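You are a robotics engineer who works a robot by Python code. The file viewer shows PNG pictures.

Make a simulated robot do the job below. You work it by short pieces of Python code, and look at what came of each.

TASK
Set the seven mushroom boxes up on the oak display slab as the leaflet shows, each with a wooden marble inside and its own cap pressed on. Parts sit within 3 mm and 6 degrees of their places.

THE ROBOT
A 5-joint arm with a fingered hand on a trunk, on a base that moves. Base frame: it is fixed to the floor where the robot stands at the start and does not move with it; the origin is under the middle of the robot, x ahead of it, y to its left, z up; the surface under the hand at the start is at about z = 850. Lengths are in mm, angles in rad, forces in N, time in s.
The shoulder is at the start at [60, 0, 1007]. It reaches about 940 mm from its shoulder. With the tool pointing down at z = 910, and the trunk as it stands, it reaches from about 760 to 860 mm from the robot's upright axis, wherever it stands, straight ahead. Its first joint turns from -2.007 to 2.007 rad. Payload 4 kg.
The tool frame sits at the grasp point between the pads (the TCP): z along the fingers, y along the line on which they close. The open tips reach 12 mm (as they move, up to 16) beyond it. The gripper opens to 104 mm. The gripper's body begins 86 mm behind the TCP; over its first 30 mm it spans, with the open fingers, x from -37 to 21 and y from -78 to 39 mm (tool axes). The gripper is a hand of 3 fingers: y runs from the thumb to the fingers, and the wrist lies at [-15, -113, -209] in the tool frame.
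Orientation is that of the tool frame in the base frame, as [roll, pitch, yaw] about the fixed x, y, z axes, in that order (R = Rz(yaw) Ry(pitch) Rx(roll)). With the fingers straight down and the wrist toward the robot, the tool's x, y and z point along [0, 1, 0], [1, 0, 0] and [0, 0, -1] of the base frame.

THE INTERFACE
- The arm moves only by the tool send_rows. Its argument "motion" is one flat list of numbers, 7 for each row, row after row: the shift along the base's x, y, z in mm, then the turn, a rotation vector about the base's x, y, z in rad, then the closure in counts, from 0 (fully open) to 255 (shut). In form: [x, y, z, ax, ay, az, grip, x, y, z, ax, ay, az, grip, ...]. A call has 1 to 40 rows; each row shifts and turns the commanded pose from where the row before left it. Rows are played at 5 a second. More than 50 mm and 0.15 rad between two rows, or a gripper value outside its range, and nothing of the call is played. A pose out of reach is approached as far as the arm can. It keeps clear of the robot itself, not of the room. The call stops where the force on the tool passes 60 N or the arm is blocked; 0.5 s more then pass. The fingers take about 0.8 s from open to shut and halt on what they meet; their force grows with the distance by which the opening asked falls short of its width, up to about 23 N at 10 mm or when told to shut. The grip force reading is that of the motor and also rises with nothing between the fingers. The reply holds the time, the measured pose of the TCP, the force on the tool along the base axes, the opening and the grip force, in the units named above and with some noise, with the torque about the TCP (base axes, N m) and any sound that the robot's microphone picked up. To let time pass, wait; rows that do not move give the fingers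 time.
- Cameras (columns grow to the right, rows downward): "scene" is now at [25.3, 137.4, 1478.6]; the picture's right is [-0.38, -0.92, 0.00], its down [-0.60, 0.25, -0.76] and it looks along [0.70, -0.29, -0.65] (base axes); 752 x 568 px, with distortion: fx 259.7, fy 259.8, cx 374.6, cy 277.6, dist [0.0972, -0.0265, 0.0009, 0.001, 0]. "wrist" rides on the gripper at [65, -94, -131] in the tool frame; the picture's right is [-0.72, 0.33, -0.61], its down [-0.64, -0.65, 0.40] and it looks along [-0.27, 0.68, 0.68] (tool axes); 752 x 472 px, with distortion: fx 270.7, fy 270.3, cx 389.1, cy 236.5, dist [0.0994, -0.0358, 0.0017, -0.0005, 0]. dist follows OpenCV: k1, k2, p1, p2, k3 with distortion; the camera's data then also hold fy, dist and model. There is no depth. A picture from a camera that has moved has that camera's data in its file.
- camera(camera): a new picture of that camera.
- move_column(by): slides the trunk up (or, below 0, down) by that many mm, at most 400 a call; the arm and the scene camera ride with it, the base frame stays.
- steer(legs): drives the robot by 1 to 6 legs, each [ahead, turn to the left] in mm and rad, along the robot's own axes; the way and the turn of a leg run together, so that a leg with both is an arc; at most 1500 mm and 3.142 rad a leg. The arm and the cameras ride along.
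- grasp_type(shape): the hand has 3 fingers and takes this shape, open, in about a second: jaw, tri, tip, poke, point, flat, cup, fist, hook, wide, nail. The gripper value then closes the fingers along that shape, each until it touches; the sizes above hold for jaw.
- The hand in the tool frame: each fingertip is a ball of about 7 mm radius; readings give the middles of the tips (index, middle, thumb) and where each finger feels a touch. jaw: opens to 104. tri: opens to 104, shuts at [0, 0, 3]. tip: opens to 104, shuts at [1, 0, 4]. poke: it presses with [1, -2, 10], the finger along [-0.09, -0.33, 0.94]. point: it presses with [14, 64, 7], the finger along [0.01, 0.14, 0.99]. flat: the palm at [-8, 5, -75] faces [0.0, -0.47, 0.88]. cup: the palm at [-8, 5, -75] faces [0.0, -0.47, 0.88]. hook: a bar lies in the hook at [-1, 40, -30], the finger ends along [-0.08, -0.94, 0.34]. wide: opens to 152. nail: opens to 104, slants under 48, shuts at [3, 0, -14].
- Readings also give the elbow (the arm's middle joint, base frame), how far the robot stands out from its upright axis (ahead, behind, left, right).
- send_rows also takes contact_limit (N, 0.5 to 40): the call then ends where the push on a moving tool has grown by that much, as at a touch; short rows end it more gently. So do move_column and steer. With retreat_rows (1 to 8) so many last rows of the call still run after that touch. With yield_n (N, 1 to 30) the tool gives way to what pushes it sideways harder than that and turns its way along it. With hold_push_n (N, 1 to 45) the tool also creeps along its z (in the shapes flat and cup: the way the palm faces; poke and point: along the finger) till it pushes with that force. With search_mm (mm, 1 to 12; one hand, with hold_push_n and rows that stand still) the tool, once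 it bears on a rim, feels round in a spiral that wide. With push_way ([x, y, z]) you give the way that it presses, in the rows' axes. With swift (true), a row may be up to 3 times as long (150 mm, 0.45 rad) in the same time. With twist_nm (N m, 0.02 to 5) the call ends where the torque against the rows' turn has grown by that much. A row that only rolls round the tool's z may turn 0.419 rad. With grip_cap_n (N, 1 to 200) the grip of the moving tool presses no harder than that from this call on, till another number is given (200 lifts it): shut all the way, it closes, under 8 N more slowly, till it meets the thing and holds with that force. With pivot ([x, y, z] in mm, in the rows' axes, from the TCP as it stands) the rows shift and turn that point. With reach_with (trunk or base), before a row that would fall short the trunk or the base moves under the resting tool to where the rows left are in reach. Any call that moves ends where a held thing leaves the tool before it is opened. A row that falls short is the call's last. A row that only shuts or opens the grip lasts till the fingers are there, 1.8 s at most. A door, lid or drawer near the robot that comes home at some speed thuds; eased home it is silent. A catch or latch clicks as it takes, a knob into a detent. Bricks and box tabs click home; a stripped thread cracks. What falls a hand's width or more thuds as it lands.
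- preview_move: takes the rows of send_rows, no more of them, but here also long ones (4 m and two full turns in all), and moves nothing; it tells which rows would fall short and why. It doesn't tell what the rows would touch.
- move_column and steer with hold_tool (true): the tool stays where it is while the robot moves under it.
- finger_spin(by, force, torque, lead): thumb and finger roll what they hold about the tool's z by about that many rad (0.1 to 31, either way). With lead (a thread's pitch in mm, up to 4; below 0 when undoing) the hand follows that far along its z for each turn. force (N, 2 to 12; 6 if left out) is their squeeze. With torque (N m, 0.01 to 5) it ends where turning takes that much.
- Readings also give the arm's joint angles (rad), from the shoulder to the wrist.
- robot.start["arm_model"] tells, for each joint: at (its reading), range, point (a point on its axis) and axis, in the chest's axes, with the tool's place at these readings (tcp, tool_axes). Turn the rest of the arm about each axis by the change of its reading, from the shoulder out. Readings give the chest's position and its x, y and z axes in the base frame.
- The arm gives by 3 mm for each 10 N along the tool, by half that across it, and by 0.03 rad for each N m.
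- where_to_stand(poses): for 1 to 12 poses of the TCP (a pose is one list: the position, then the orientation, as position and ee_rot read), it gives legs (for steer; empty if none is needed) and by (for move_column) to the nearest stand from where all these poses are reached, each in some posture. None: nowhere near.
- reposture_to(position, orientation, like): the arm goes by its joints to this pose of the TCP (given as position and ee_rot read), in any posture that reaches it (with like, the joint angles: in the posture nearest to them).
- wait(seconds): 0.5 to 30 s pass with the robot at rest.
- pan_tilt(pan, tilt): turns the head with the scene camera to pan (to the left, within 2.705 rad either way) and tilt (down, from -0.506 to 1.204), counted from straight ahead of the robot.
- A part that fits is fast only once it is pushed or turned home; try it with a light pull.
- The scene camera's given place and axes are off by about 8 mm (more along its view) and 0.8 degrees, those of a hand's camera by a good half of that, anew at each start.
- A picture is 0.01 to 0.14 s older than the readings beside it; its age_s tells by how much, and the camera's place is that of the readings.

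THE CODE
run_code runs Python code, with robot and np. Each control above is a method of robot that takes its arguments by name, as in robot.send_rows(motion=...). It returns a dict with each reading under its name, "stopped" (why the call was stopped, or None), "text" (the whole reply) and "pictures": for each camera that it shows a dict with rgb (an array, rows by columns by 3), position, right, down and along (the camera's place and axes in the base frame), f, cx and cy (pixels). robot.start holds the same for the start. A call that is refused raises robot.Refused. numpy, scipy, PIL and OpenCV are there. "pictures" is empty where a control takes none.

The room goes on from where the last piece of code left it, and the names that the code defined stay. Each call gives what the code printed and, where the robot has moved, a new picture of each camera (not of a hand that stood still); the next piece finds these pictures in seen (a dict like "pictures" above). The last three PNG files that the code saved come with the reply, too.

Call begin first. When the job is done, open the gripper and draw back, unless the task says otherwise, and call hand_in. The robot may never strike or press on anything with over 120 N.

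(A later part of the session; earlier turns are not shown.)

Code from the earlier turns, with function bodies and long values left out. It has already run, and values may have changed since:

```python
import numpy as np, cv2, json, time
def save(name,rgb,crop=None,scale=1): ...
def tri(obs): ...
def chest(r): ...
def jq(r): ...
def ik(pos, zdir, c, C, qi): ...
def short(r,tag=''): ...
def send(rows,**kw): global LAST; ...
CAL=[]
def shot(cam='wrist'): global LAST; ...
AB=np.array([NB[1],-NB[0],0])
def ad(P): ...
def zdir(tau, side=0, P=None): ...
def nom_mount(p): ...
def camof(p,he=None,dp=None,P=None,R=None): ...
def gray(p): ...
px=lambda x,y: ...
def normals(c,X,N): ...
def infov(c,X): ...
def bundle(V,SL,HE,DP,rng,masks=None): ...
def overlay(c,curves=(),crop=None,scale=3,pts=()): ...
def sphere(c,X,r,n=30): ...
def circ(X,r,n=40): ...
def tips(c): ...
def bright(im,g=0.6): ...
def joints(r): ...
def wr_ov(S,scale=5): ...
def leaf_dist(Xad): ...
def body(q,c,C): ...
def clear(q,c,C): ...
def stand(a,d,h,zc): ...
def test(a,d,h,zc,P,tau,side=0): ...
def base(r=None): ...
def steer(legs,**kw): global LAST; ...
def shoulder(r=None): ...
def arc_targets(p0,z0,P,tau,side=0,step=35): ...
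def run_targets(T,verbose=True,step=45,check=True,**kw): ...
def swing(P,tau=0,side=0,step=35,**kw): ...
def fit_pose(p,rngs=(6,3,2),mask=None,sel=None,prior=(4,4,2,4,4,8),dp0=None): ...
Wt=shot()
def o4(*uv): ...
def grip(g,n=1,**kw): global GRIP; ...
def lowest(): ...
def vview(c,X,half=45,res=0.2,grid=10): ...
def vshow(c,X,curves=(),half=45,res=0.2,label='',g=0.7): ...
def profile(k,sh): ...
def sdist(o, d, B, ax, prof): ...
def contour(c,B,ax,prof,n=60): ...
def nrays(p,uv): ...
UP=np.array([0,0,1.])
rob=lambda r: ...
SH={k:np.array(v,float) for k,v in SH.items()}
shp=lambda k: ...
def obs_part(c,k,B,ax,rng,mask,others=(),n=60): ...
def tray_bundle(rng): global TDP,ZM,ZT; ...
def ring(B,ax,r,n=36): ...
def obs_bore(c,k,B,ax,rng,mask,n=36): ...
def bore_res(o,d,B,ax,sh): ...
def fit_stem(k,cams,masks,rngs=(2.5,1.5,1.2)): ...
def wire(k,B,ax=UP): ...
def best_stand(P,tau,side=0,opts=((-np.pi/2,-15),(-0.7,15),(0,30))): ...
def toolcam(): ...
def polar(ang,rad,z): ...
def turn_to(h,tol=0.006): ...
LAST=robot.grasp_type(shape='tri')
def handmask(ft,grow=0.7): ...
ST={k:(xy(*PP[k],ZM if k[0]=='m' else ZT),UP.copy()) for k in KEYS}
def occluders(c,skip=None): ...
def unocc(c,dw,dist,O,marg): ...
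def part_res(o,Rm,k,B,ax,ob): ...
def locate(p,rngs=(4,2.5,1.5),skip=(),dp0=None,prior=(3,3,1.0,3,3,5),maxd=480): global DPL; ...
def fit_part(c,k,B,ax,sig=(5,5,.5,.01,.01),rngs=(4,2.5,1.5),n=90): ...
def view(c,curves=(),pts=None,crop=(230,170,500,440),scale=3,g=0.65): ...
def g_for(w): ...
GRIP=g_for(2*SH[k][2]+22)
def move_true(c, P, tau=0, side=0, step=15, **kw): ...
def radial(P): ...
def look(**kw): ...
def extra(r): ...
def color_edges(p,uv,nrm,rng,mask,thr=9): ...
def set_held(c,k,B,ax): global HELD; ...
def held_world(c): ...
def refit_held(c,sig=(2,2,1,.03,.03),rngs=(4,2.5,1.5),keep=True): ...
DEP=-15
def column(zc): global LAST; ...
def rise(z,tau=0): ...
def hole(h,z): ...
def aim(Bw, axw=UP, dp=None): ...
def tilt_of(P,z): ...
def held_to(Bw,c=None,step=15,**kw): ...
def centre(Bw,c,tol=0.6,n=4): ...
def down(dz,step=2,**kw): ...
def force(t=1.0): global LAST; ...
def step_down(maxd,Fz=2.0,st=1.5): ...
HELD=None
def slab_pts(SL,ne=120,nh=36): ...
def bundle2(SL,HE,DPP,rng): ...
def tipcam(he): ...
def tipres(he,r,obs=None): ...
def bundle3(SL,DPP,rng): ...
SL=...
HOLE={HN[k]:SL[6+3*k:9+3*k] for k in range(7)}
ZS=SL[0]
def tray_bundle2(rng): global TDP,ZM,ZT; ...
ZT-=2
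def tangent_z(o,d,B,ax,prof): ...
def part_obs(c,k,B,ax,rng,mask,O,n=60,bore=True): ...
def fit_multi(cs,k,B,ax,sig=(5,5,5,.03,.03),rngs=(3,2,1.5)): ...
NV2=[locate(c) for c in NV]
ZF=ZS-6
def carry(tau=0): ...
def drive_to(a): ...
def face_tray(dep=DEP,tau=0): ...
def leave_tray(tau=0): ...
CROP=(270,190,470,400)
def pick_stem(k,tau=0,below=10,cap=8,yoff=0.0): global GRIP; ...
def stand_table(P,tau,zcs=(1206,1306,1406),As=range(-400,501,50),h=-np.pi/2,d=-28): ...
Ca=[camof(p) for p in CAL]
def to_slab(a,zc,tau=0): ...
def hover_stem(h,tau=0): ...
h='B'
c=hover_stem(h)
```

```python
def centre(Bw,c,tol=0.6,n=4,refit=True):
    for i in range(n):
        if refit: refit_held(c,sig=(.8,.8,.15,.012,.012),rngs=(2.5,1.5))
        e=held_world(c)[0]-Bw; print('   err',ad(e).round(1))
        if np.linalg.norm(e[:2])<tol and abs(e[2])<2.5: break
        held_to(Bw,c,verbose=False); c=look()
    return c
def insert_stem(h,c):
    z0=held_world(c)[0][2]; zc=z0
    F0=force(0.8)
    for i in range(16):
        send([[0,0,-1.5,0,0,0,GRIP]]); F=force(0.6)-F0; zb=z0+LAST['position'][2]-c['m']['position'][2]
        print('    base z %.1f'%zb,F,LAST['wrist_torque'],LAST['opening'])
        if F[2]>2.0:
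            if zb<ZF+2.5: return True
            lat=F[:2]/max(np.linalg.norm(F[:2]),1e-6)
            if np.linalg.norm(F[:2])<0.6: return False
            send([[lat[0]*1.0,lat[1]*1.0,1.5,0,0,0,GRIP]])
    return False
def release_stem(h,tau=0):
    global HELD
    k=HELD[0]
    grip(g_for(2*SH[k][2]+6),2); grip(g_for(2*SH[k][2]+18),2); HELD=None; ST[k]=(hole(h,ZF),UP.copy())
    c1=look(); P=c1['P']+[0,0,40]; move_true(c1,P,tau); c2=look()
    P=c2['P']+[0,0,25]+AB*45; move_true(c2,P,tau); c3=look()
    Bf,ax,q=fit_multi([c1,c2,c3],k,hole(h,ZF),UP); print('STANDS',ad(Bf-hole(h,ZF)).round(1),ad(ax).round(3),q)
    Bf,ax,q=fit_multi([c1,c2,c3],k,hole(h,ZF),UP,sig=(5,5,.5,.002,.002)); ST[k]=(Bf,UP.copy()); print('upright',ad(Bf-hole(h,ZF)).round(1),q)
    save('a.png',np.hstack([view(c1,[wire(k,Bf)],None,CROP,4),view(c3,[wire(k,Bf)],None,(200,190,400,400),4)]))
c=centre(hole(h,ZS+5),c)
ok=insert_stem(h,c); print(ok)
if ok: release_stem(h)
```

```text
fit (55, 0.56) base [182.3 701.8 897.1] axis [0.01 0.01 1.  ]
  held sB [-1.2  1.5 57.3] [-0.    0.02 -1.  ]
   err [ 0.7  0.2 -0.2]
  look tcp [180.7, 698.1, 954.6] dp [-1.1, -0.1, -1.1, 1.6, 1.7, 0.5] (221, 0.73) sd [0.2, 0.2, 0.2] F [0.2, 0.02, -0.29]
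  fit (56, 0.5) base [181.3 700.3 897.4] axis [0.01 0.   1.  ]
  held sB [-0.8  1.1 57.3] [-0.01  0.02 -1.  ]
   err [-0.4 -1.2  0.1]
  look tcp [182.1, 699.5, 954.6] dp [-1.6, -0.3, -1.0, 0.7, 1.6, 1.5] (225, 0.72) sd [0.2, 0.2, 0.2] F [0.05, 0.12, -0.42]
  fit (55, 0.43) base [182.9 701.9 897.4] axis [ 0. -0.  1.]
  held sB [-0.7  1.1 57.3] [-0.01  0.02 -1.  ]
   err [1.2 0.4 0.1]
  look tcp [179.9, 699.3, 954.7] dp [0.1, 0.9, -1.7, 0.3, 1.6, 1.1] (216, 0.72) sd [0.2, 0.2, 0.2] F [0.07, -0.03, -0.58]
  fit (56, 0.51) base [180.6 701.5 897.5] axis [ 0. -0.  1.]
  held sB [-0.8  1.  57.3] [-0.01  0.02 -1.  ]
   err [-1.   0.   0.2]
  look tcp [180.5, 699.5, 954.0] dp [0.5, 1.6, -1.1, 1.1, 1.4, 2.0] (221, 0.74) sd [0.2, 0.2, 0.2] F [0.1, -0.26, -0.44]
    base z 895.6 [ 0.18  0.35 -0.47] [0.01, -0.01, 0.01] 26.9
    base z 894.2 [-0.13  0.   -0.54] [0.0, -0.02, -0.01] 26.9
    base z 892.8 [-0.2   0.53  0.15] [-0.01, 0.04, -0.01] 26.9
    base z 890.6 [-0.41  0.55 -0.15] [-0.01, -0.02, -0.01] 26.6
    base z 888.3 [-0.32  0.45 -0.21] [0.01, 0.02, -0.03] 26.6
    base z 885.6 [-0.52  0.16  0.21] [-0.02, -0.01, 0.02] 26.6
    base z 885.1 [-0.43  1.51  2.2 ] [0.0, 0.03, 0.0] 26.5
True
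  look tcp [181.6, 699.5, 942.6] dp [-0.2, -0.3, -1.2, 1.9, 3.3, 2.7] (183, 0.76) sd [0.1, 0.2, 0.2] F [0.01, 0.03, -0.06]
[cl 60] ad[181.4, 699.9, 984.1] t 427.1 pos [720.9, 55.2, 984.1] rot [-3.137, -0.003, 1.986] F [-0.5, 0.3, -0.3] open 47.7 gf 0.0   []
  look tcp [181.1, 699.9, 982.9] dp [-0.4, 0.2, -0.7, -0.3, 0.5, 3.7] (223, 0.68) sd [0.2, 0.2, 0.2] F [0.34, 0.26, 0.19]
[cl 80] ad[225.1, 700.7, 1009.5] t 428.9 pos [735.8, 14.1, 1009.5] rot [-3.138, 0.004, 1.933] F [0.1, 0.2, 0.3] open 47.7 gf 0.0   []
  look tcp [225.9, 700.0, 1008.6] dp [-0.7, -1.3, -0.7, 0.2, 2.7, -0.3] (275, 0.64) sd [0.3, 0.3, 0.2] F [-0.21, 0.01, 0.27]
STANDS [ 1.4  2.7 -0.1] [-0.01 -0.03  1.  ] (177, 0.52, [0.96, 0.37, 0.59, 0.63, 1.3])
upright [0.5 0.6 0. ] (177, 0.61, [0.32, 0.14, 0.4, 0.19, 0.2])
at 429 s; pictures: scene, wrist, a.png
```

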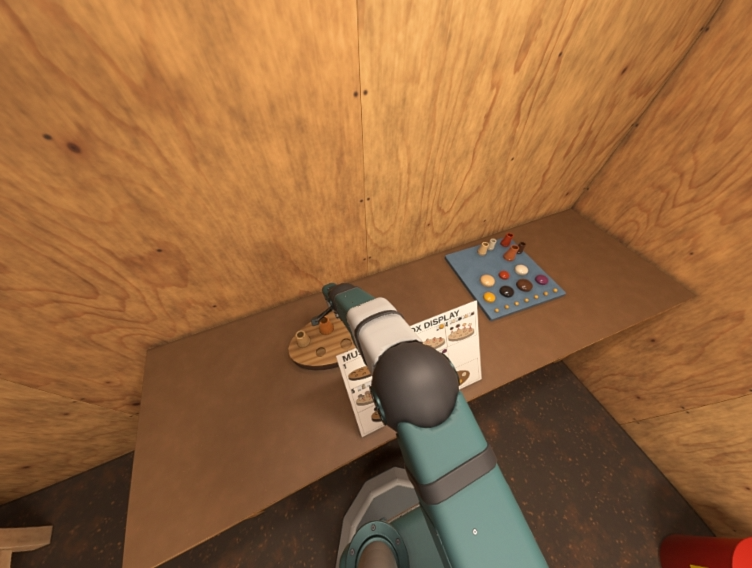

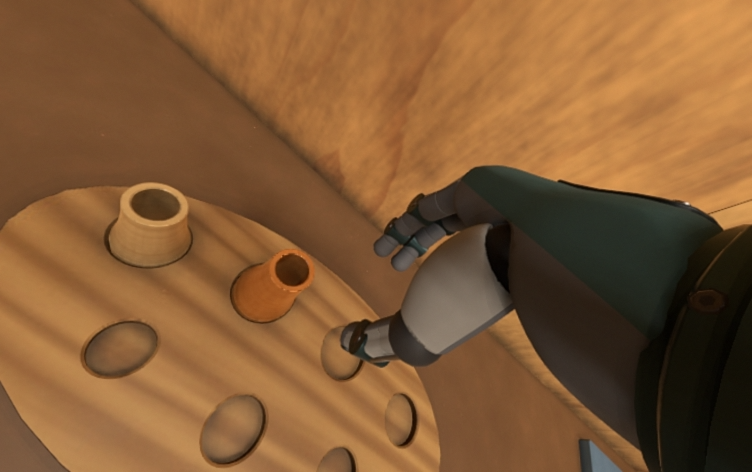

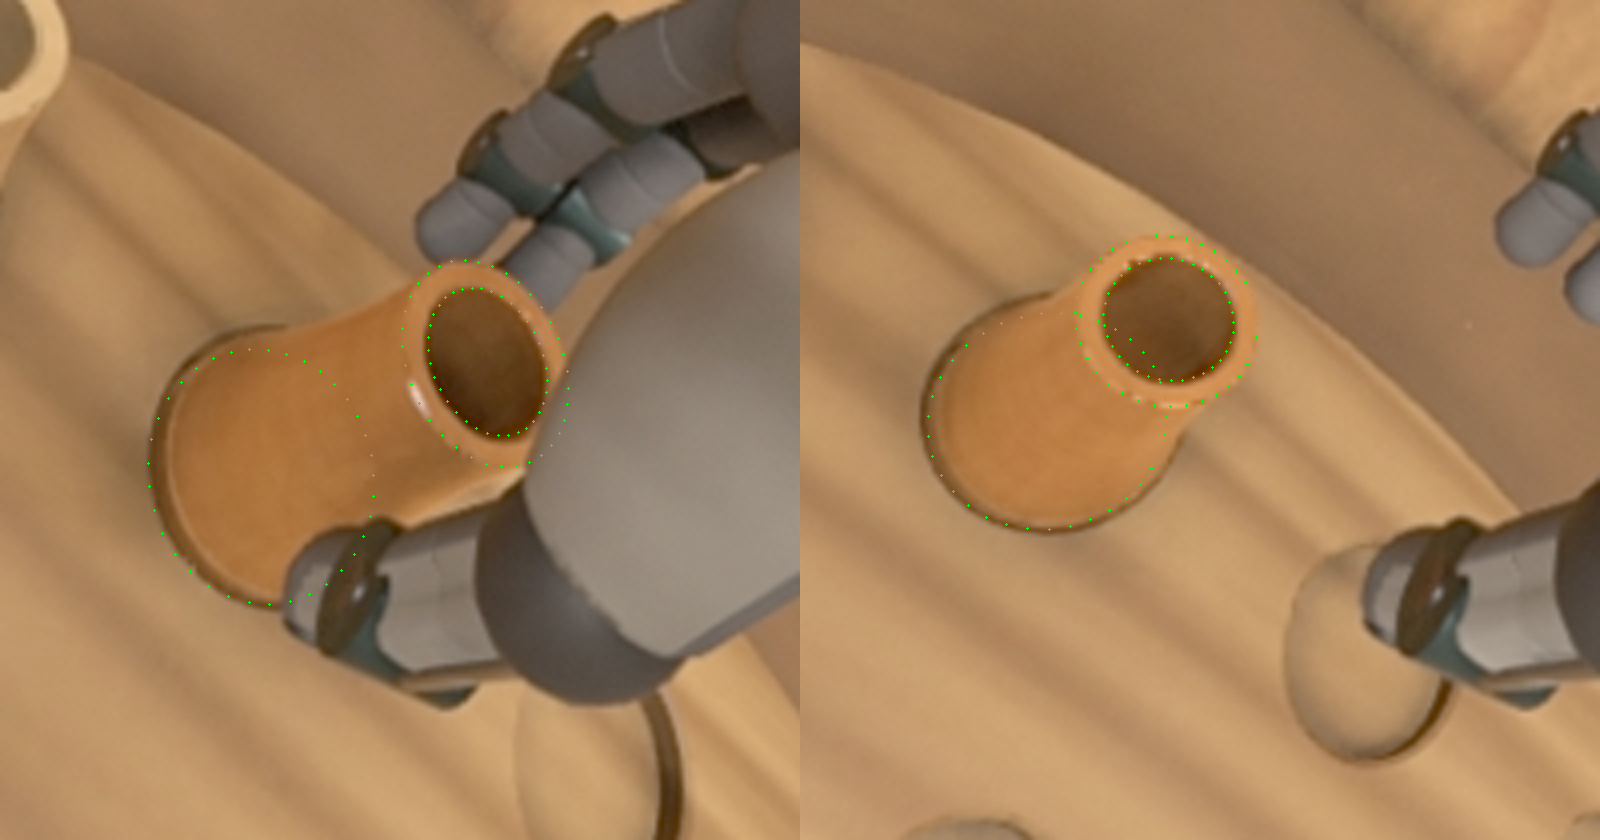

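```python
import io,contextlib
@contextlib.contextmanager
def quiet():
    buf=io.StringIO()
    try:
        with contextlib.redirect_stdout(buf): yield
    except BaseException:
        print(buf.getvalue()[-2500:]); raise
    for l in buf.getvalue().split('\n'):
        if 'STOP' in l or 'sound' in l or 'bump' in l or 'stopped' in l: print(l)
def short(r,tag=''):
    ex=[l for l in extra(r) if not l.startswith(('fingertips','touch','joints allow'))]
    print(tag,'t',r['t'],'z',r['position'][2],'F',r.get('mean force',r['wrist_force']),'open',r['opening'],'gf',r['grip_force'],'STOP: '+r['stopped'] if r['stopped'] else '',ex or '')
def look(**kw):
    c=locate(shot(),**kw); print('  look',ad(c['P']).round(1).tolist(),'dp',c['dp'][:3].round(1).tolist(),c['q'],'F',LAST['mean force']); return c
def centre(Bw,c,tol=0.7,n=5,refit=True,gain=0.7):
    for i in range(n):
        if refit:
            with quiet(): refit_held(c,sig=(.8,.8,.15,.012,.012),rngs=(2.5,1.5))
        Bn=held_world(c)[0]; e=Bn-Bw; print('   err',ad(e).round(1),'held',HELD[1].round(1),HELD[2].round(3))
        if (np.linalg.norm(e[:2])<tol and abs(e[2])<2.5) or i==n-1: break
        held_to(Bn-e*(gain if np.linalg.norm(e)<3 else 1),c,verbose=False)
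        with quiet(): c=look()
    return c
def to_tray(a,tau=0,zc=1206):
    with quiet():
        carry(tau)
        if LAST['chest position'][2]>zc+8: column(zc)
        drive_to(a)
    print('base',base())
_to_slab=to_slab
def to_slab(a,zc,tau=0):
    with quiet(): _to_slab(a,zc,tau)
    print('base',base(),'open',LAST['opening'])
to_tray(1000)
with quiet(): face_tray()
pick_stem('sC')
```

```text
base [996.92 -13.76  -1.56]
[cl 336] ad[1027.0, 734.3, 982.6] t 454.5 z 982.6 F [0.7, 0.1, -0.7] open 48.5 gf 0.0  
  look [1026.7, 733.4, 982.4] dp [-1.3, 0.4, -0.4] (276, 0.54) F [-0.22, 0.1, 0.42]
  seen [-0.2 -0.1  0.4] (123, 0.54)
[cl 355] ad[1024.4, 731.1, 948.9] t 456.1 z 948.9 F [0.4, 0.8, 0.6] open 48.5 gf 0.0  
  look [1023.4, 731.0, 948.4] dp [-0.6, -0.1, -0.8] (239, 0.57) F [0.04, 0.1, 0.38]
[cl 357] ad[1023.7, 729.6, 922.9] t 457.9 z 922.9 F [0.6, 0.3, 0.1] open 48.5 gf 0.0  
  look [1024.1, 730.5, 923.1] dp [1.1, 0.0, -0.2] (215, 0.57) F [-0.18, -0.04, -0.07]
 t 460.2 z 923.3 F [-0.01, 0.07, 0.18] open 24.8 gf 8.0  
fingertips: [[9.6, 17.7, 3.6], [-8.3, 19.4, 3.5], [-0.2, -22.5, 3.5]]
  look [1024.0, 730.6, 923.1] dp [1.1, 0.1, -0.2] (171, 0.55) F [0.18, 0.21, 0.2]
  gripped [-0.2 -0.3  0.1] [-0. -0.  1.] (57, 0.5)
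  held sC [-0.8 -0.2 54.3] [ 0. -0. -1.]
[cl 354] ad[1024.0, 729.0, 937.2] t 461.5 z 937.2 F [-0.9, 0.3, -1.4] open 25.3 gf 8.3  
  look [1023.6, 729.7, 935.8] dp [0.5, 0.6, -1.0] (175, 0.56) F [-0.02, 0.11, -0.06]
  fit (58, 0.56) base [1024.6  728.8  881.7] axis [-0.01  0.01  1.  ]
  held sC [-0.9 -0.9 54.1] [ 0.01  0.01 -1.  ]
[cl 354] ad[1024.7, 728.9, 1020.4] t 463.1 z 1020.4 F [-0.1, 0.5, -1.2] open 25.3 gf 7.5
at 463 s; pictures: scene, wrist, a.png
```

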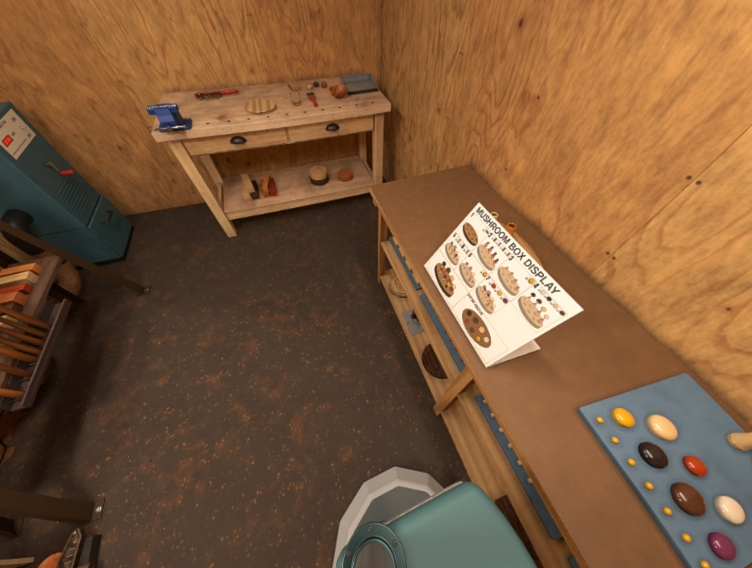

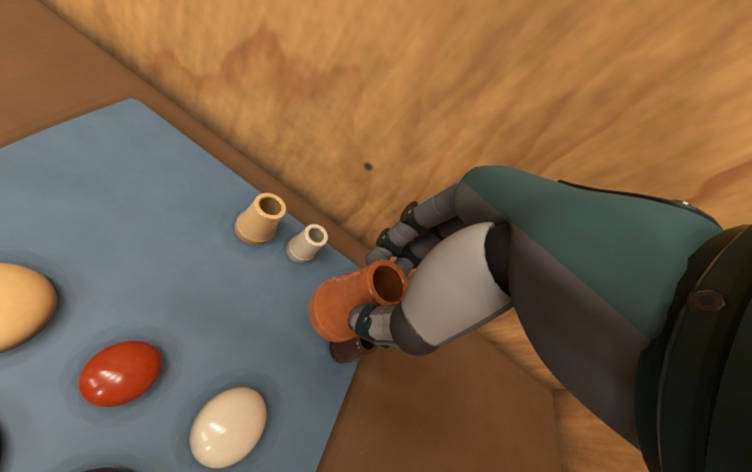

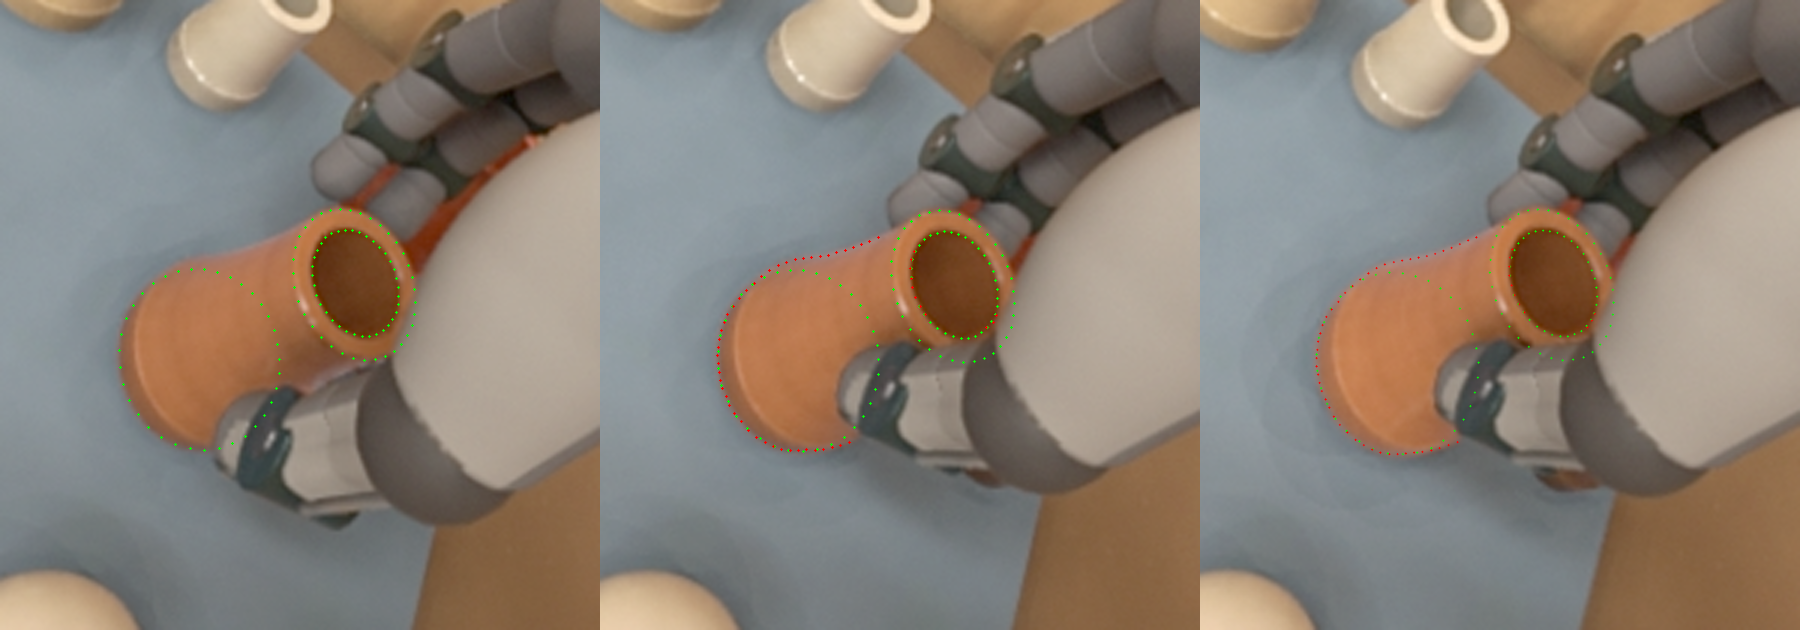

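```python
to_slab(250,1306); h='C'; c=hover_stem(h)
ok=insert_stem(h,c); print(ok)
if ok: release_stem(h)
```

```text
base [236.93  -7.26  -1.59] open 25.8
[cl 110] ad[276.0, 700.3, 1203.6] t 488.6 z 1203.6 F [-0.6, 0.2, -0.7] open 23.8 gf 6.9  
[cl 87] ad[270.4, 699.5, 1026.3] t 490.7 z 1026.3 F [0.5, 0.1, -0.3] open 25.0 gf 8.6  
  look [270.7, 700.5, 1025.9] dp [0.8, -0.2, -0.1] (273, 0.57) F [0.17, 0.15, -0.13]
[cl 44] ad[274.2, 704.5, 968.9] t 494.0 z 968.9 F [-0.1, -0.5, 0.2] open 24.2 gf 8.3  
  look [274.3, 702.8, 967.4] dp [-1.5, -0.6, -1.8] (217, 0.65) F [-0.06, -0.07, -0.06]
  fit (50, 0.54) base [275.5 703.4 913.4] axis [-0.   -0.01  1.  ]
   model [274.7 702.7 913.3]
   err [ 1.5  2.6 16.1] held [-1.7 -0.3 54.1] [ 0.01  0.01 -1.  ]
   err [ 0.2 -1.2  0.2] held [-0.2 -0.6 54.1] [-0.01  0.01 -1.  ]
   err [-0.1 -0.9 -0.6] held [ 0.  -0.7 54.1] [-0.02  0.01 -1.  ]
   err [ 0.   0.2 -0.5] held [ 0.  -0.7 54.1] [-0.02  0.01 -1.  ]
    base z 894.9 [-0.31  0.32  0.13] [0.01, 0.02, 0.04] 24.2
    base z 893.1 [-0.08  0.27  0.41] [-0.02, 0.04, -0.01] 22.6
    base z 891.2 [-0.71  0.15  1.21] [-0.02, -0.02, 0.03] 23.9
    base z 891.2 [-1.75  0.51  3.24] [0.03, 0.03, 0.0] 24.0
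    base z 890.4 [ 0.12 -0.64  0.23] [0.01, -0.02, -0.03] 24.0
    base z 888.7 [-0.29  0.15 -0.03] [0.0, 0.0, 0.0] 24.7
    base z 886.5 [-0.6   0.11  0.08] [-0.02, 0.0, 0.01] 24.7
    base z 886.3 [-0.52 -0.11  1.37] [0.0, -0.01, 0.0] 24.2
    base z 885.9 [-0.59  0.56  4.28] [0.03, 0.03, -0.04] 24.3
True
  look [273.1, 700.5, 939.8] dp [0.3, -0.9, -2.9] (163, 0.7) F [0.01, -0.09, 0.39]
[cl 59] ad[272.8, 700.2, 979.1] t 513.7 z 979.1 F [0.1, -0.9, -0.2] open 48.4 gf 0.0  
  look [272.8, 700.3, 979.1] dp [0.2, -0.2, -0.5] (195, 0.56) F [-0.28, -0.34, 0.11]
[cl 77] ad[316.9, 700.2, 1003.9] t 515.5 z 1003.9 F [-0.1, -0.7, 0.5] open 48.4 gf 0.0  
  look [316.1, 699.5, 1004.2] dp [-0.8, 0.6, 0.5] (200, 0.67) F [0.15, 0.38, 0.0]
STANDS [0.8 1.3 1.1] [-0.02 -0.03  1.  ] (178, 0.58, [1.02, 0.47, 0.61, 0.81, 1.43])
upright [-0.2  0.1  0.4] (182, 0.66, [0.32, 0.14, 0.39, 0.19, 0.2])
at 516 s; pictures: scene, wrist, a.png
```

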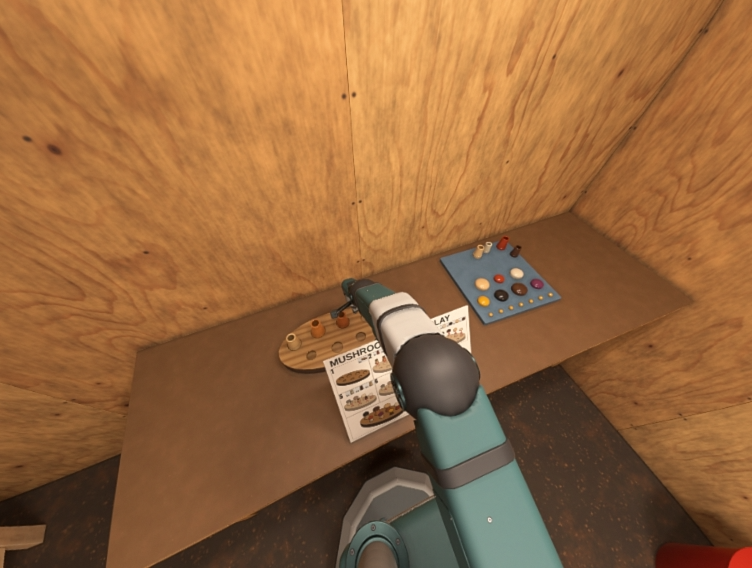

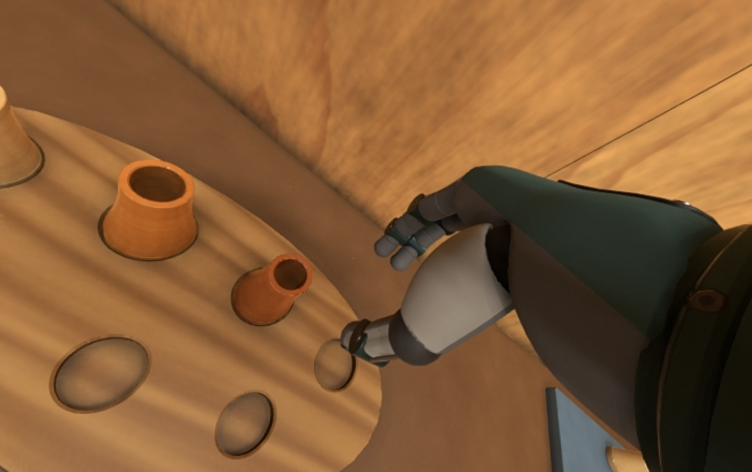

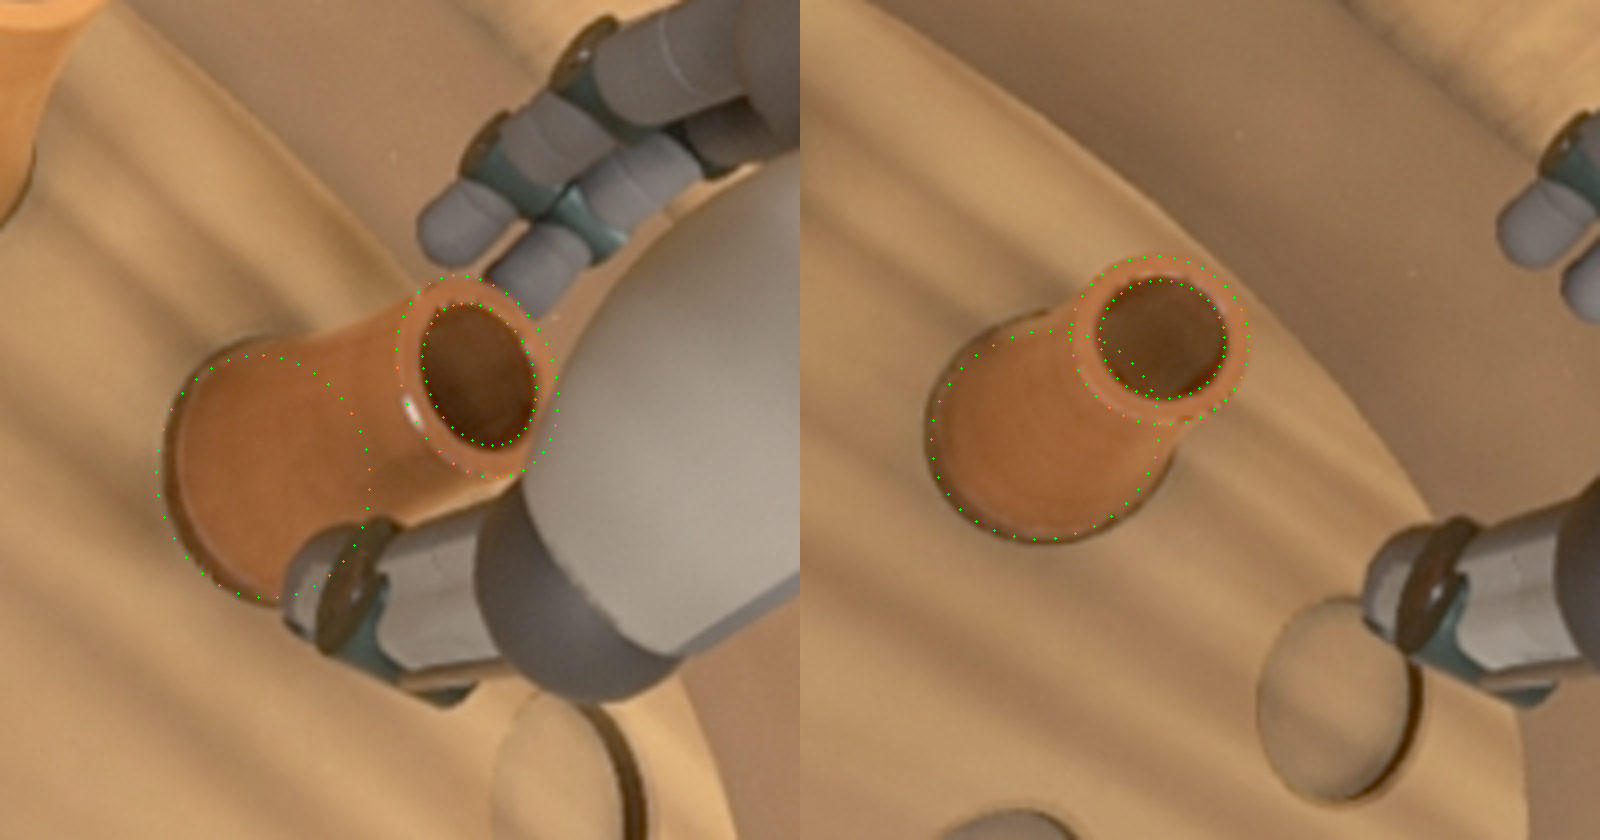

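```python
to_tray(1030)
with quiet(): face_tray(15)
print(base())
pick_stem('sD',tau=6,below=8)
```

```text
base [1032.08  -15.13   -1.57]
[1031.91   14.63    0.01]
[cl 394] ad[1063.6, 802.9, 979.5] t 542.3 z 979.5 F [0.0, -0.3, -0.8] open 45.9 gf 0.0  
  look [1063.4, 803.1, 978.8] dp [0.1, 0.3, -0.6] (244, 0.68) F [-0.22, -0.13, -0.09]
  seen [-0.2 -0.2  0.3] (124, 0.62)
[cl 417] ad[1066.5, 799.8, 943.3] t 543.9 z 943.3 F [0.0, 0.0, -0.6] open 45.9 gf 0.0  
  look [1065.8, 800.8, 942.3] dp [0.5, 1.0, -1.2] (237, 0.75) F [-0.26, -0.07, -0.04]
[cl 412] ad[1063.8, 803.7, 916.2] t 546.0 z 916.2 F [-0.1, 0.4, -0.6] open 45.9 gf 0.1  
  look [1063.5, 803.0, 916.4] dp [-0.6, 0.1, 0.0] (218, 0.77) F [-0.37, 0.39, 0.13]
 t 548.4 z 916.5 F [0.03, 0.08, 0.12] open 24.1 gf 7.9  
fingertips: [[9.3, 17.8, 4.4], [-7.8, 18.2, 3.7], [0.1, -21.1, 3.0]]
  look [1063.4, 803.0, 916.5] dp [-0.7, 0.1, 0.0] (172, 0.77) F [-0.01, 0.27, 0.16]
  gripped [-1.1 -0.6  0.1] [0.01 0.02 1.  ] (57, 0.62)
  held sD [ 0.3  3.9 47.5] [-0.01 -0.08 -1.  ]
[cl 413] ad[1062.2, 801.4, 929.7] t 549.6 z 929.7 F [0.2, -0.9, -0.2] open 24.0 gf 7.7  
  look [1062.8, 802.2, 929.0] dp [0.9, -0.4, -0.3] (172, 0.76) F [-0.01, 0.12, -0.4]
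  fit (57, 0.62) base [1062.8  801.1  881.5] axis [-0.    0.02  1.  ]
  held sD [ 0.1  3.8 47.4] [ 0.   -0.08 -1.  ]
[cl 427] ad[1064.4, 802.9, 1020.6] t 551.5 z 1020.6 F [-0.4, 0.5, -0.4] open 24.0 gf 7.6
at 551 s; pictures: scene, wrist, a.png
```

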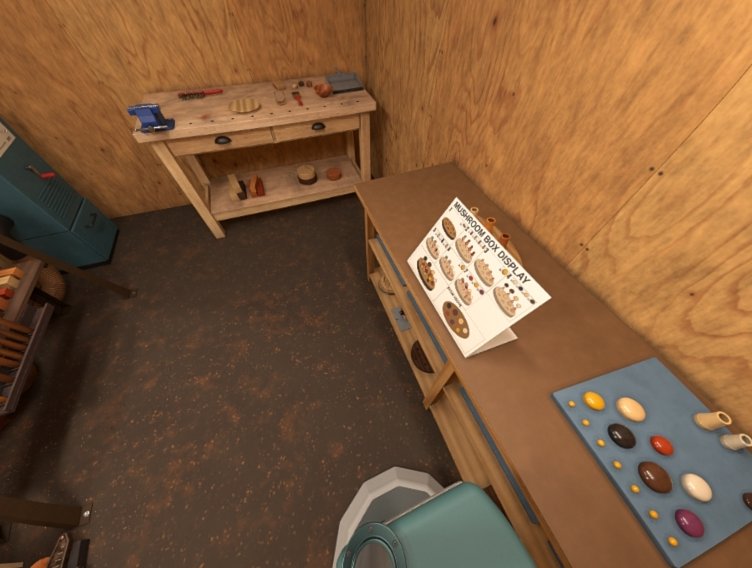

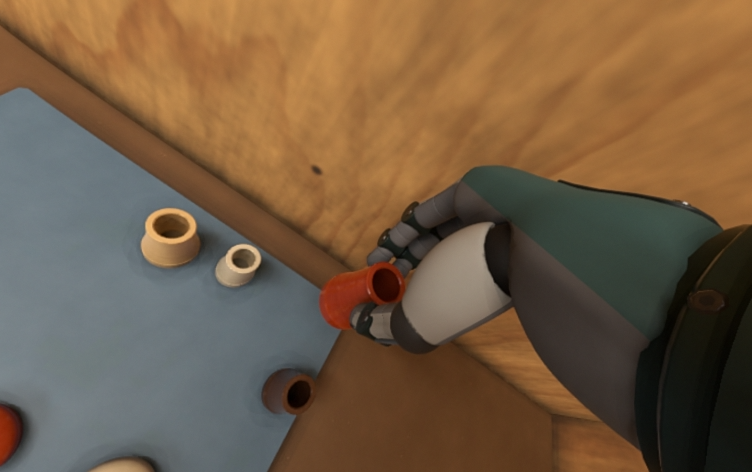

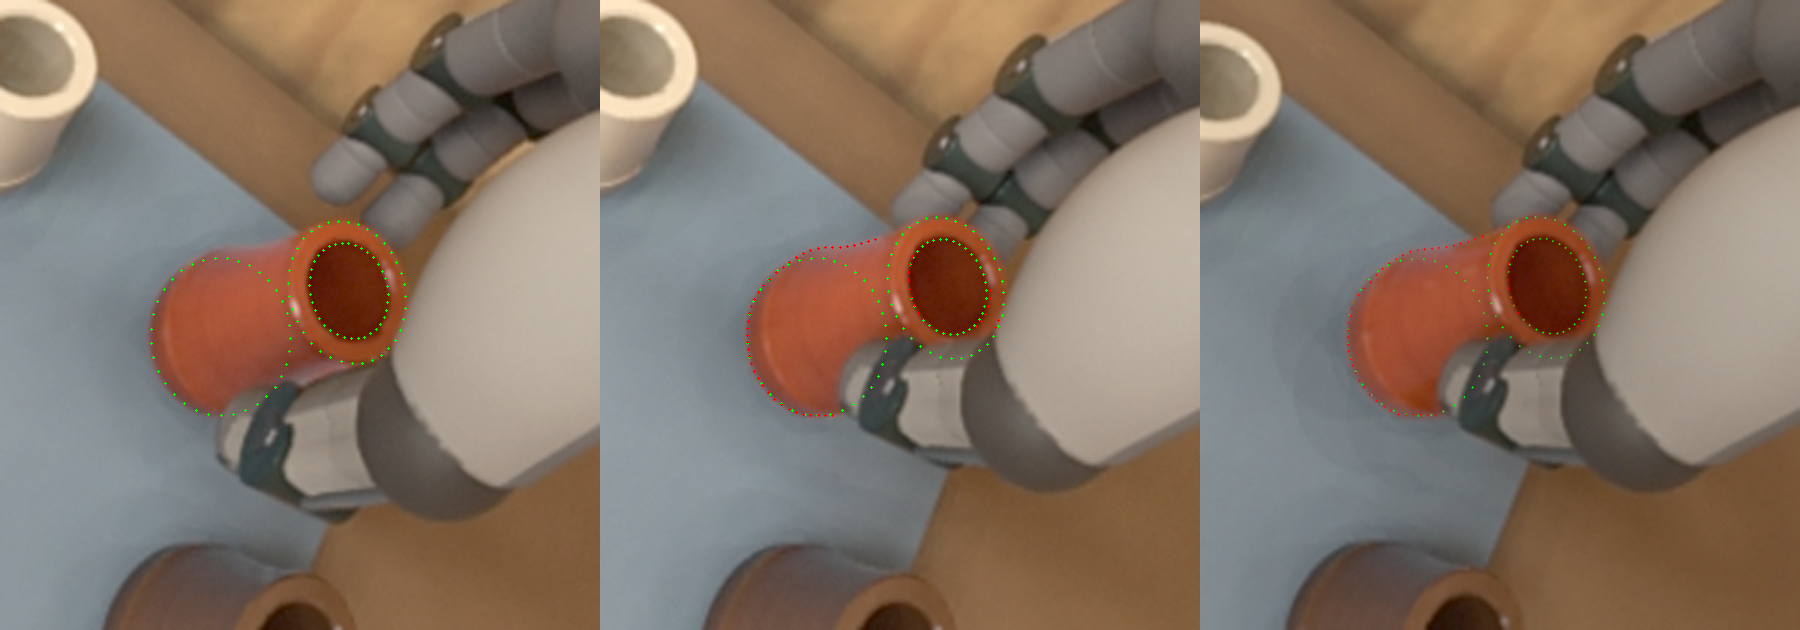

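```python
def clear_at(Bw):
    P,z=aim(Bw); c_,C_=chest(LAST); q,R,e=ik(P,z,c_,C_,jq(LAST)); return clear(q,c_,C_),np.round(tilt_of(P,z),1),q
to_slab(320,1306,6); h='D'; c=hover_stem(h,6)
cl=clear_at(hole(h,ZF-1)); print(cl)
if cl[0][0]>10:
    ok=insert_stem(h,c); print(ok)
    if ok: release_stem(h,5)
```

```text
base [316.17 -16.32  -1.58] open 24.4
[cl 113] ad[361.8, 686.9, 1202.5] t 576.8 z 1202.5 F [-0.1, 0.0, 0.4] open 24.4 gf 8.2  
[cl 85] ad[361.7, 680.7, 1023.9] t 579.0 z 1023.9 F [-0.4, 0.0, -0.4] open 24.4 gf 8.0  
  look [360.5, 680.9, 1023.8] dp [-0.3, 1.1, -0.2] (221, 0.61) F [-0.27, 0.1, -0.5]
[cl 49] ad[358.5, 683.8, 959.1] t 582.4 z 959.1 F [0.2, 0.5, 0.1] open 24.4 gf 7.9  
  look [358.9, 683.3, 959.1] dp [-0.1, -0.8, 0.0] (179, 0.61) F [0.19, 0.11, -0.34]
  fit (58, 0.71) base [358.1 682.1 911.6] axis [0.01 0.03 1.  ]
   model [358.9 682.7 911.6]
   err [-1.7 -1.6 14.3] held [ 0.8  3.4 47.4] [-0.01 -0.07 -1.  ]
   err [ 0.3  0.2 -1.9] held [ 0.8  3.4 47.4] [-0.01 -0.07 -1.  ]
((np.float64(25.69759606999471), 'fore'), array([ 3.7, -0.4]), array([-1.58,  1.23,  1.18,  0.16, -0.01]))
    base z 895.0 [ 0.07  0.06 -0.22] [0.03, 0.01, 0.0] 23.5
    base z 894.2 [-0.07  0.31  0.48] [0.03, -0.03, 0.0] 23.6
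    base z 891.5 [ 0.03 -0.2  -0.36] [0.0, 0.01, 0.03] 23.6
    base z 890.2 [-0.11 -0.02 -0.17] [0.01, 0.0, 0.01] 23.6
    base z 888.0 [-0.35  0.32 -0.26] [-0.02, 0.02, -0.02] 24.0
    base z 887.5 [ 0.16 -0.03  0.47] [0.0, 0.02, 0.0] 23.9
    base z 887.0 [-1.02 -0.47  2.06] [0.02, 0.02, 0.0] 24.0
True
  look [360.0, 684.2, 933.0] dp [-1.3, 0.3, -0.8] (136, 0.52) F [0.42, -0.25, 0.46]
[cl 61] ad[359.6, 682.9, 974.3] t 596.6 z 974.3 F [-0.2, 0.6, -0.6] open 45.3 gf 0.1  
  look [359.8, 683.8, 974.4] dp [0.9, 0.1, 0.1] (163, 0.58) F [0.01, -0.21, 0.07]
[cl 80] ad[402.6, 685.5, 999.5] t 598.3 z 999.5 F [-0.3, -0.2, 0.0] open 45.3 gf 0.0  
  look [404.6, 684.8, 999.2] dp [0.0, -0.6, -1.0] (157, 0.5) F [-0.42, 0.32, 0.15]
STANDS [1.6 2.9 0.2] [-0.03 -0.05  1.  ] (188, 0.73, [1.07, 0.62, 0.57, 1.2, 1.78])
upright [0.  0.5 0.1] (191, 0.77, [0.28, 0.14, 0.38, 0.2, 0.2])
at 599 s; pictures: scene, wrist, a.png
```

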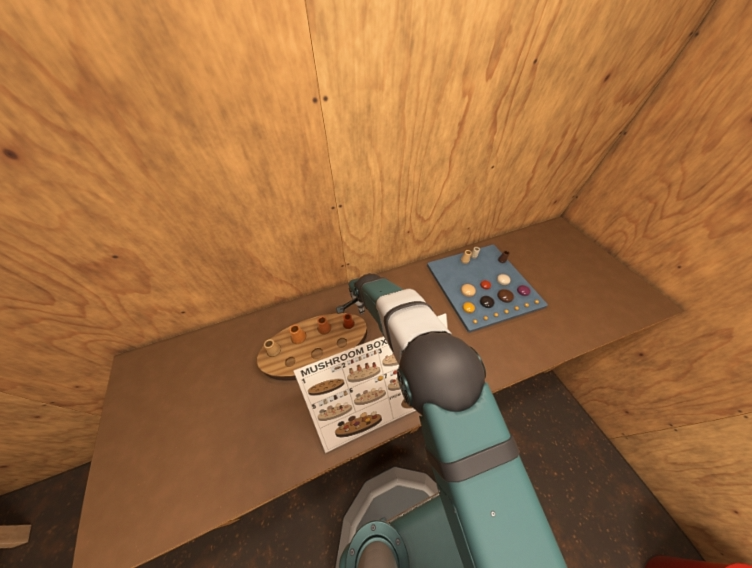

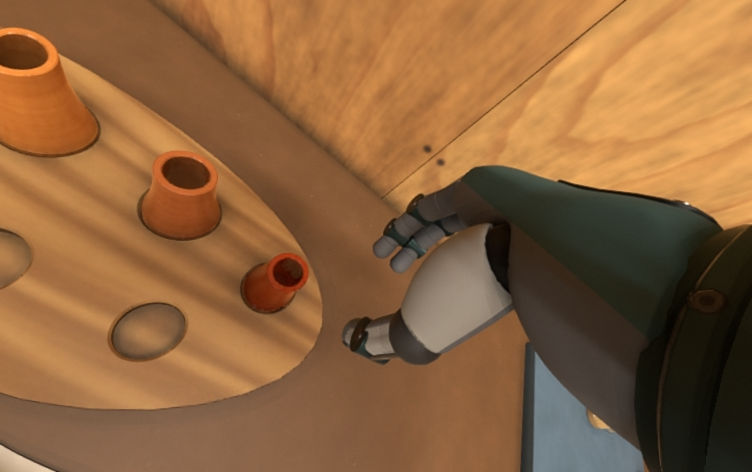

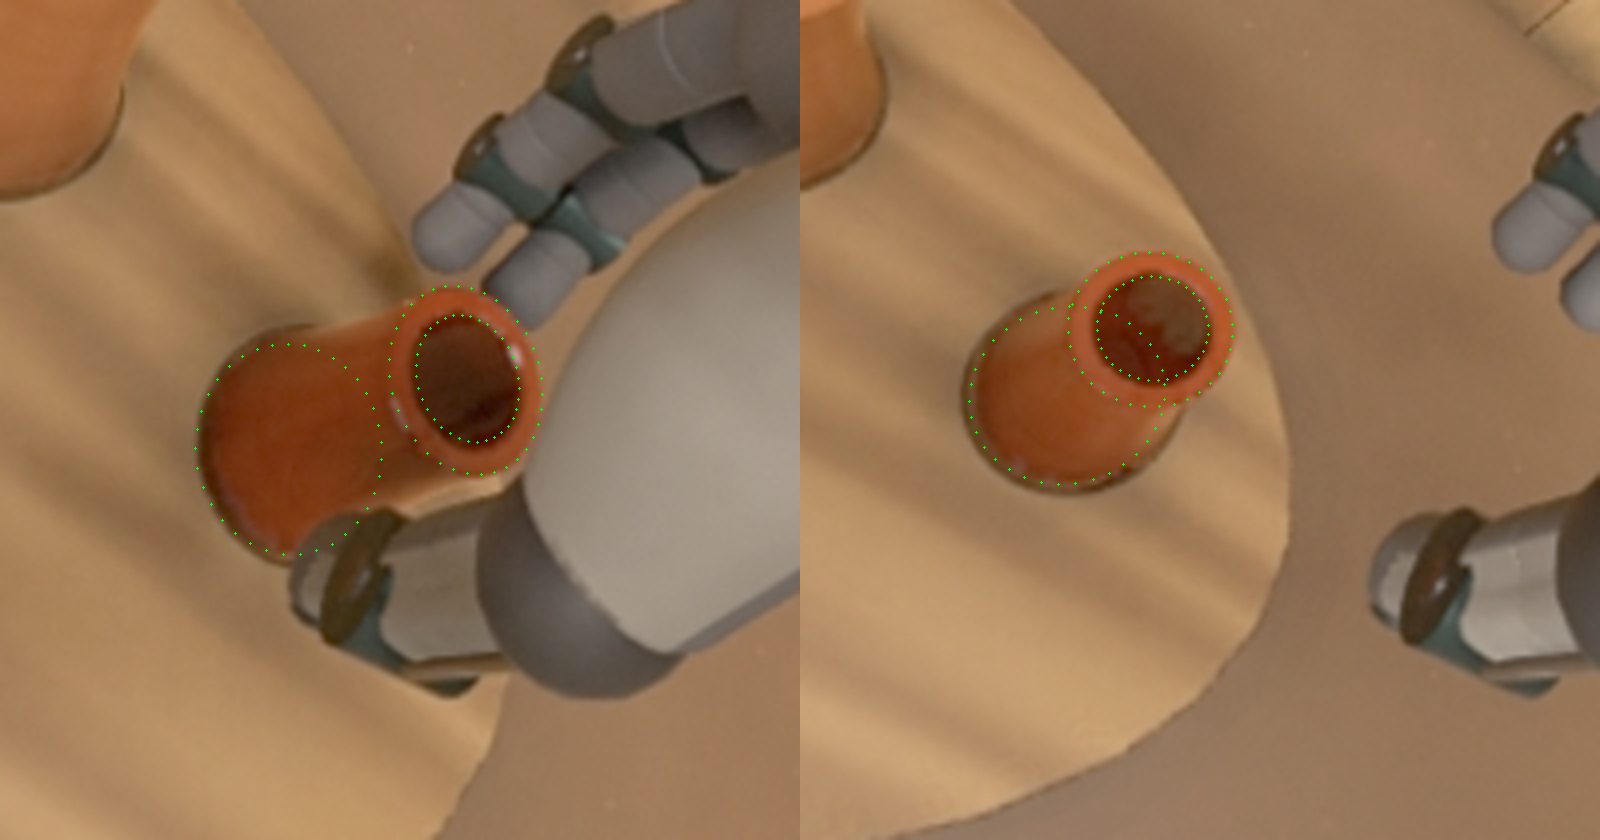

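```python
print('     '+' '.join(f'{a:4d}' for a in range(-200,451,50)))
for k_ in 'ABCD':
    stand_table(hole(k_,ZF+SH['s'+k_][1]+1),0,zcs=(1306,),As=range(-200,451,50))
to_tray(800,zc=1306)
def approach_marble(k,tau=0):
    global GRIP
    B=ST[k][0]; GRIP=g_for(25)
    G=B*[1,1,0]+[0,0,ZT+12.2+12*np.sin(np.radians(tau))]-radial(B)*(1.2-5*np.sin(np.radians(tau)))
    with quiet(): swing(G+[0,0,60],tau)
    c=look(); Bf,ax,q,pts=fit_part(c,k,B,UP,sig=(5,5,.2,.001,.001)); print('  seen',ad(Bf-B).round(1),q)
    assert np.linalg.norm((Bf-B)[:2])<2.5 and q[0]>15
    move_true(c,G+[0,0,14],tau,verbose=False); c=look()
    for i in range(4):
        e=G+[0,0,3]-c['P']
        if np.linalg.norm(e[:2])<0.8 and abs(e[2])<1.5: break
        move_true(c,c['P']+e*(0.75 if i else 1),tau,verbose=False,step=6); c=look()
    send([[0,0,G[2]-c['P'][2],0,0,0,GRIP]]); c=look(); print('  err',ad(G-c['P']).round(1),LAST['fingertips'],extra(LAST)[1:])
    return c,G
k='m1'; c,G=approach_marble(k)
save('a.png',view(c,[wire(k,ST[k][0])]+[sphere(c,t,7) for t in tips(c)],None,(320,230,440,350),7))
```

```text
-200 -150 -100  -50    0   50  100  150  200  250  300  350  400  450
1306   85   79   71   64   57   51   45   40   35   29   24   .    .    . 
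1306   .    40   39   37   36   36   37   37   38   37   36   34   30   . 
1306   .    .    .    24   28   31   32   33   33   34   34   33   32   30
1306   .    .    .    .    12   16   17   17   18   18   19   19   20   20
base [800.24 -15.21  -1.56]
  look [846.0, 525.3, 941.3] dp [0.2, -0.2, 0.7] (279, 0.27) F [0.33, 0.23, -0.06]
  seen [-0.  -0.1 -0. ] (48, 0.12)
  look [844.9, 529.4, 894.1] dp [-0.3, 0.7, 0.5] (224, 0.29) F [-0.15, 0.01, 0.03]
  look [844.5, 527.1, 884.4] dp [-0.8, 0.2, 0.4] (212, 0.24) F [-0.12, -0.19, -0.16]
  look [844.5, 527.1, 884.4] dp [-0.8, 0.2, 0.4] (213, 0.26) F [-0.16, -0.18, 0.21]
  look [844.4, 527.8, 882.9] dp [-0.2, 0.5, 0.8] (208, 0.28) F [-0.09, -0.17, -0.15]
  look [844.4, 527.9, 881.8] dp [-0.9, -0.4, 0.5] (206, 0.25) F [-0.21, 0.44, 0.03]
  err [ 0.4  0.  -0.8] [[8.6, 20.5, 4.9], [-9.2, 20.1, 4.6], [-0.3, -20.2, 2.8]] []
at 617 s; pictures: scene, wrist, a.png
```

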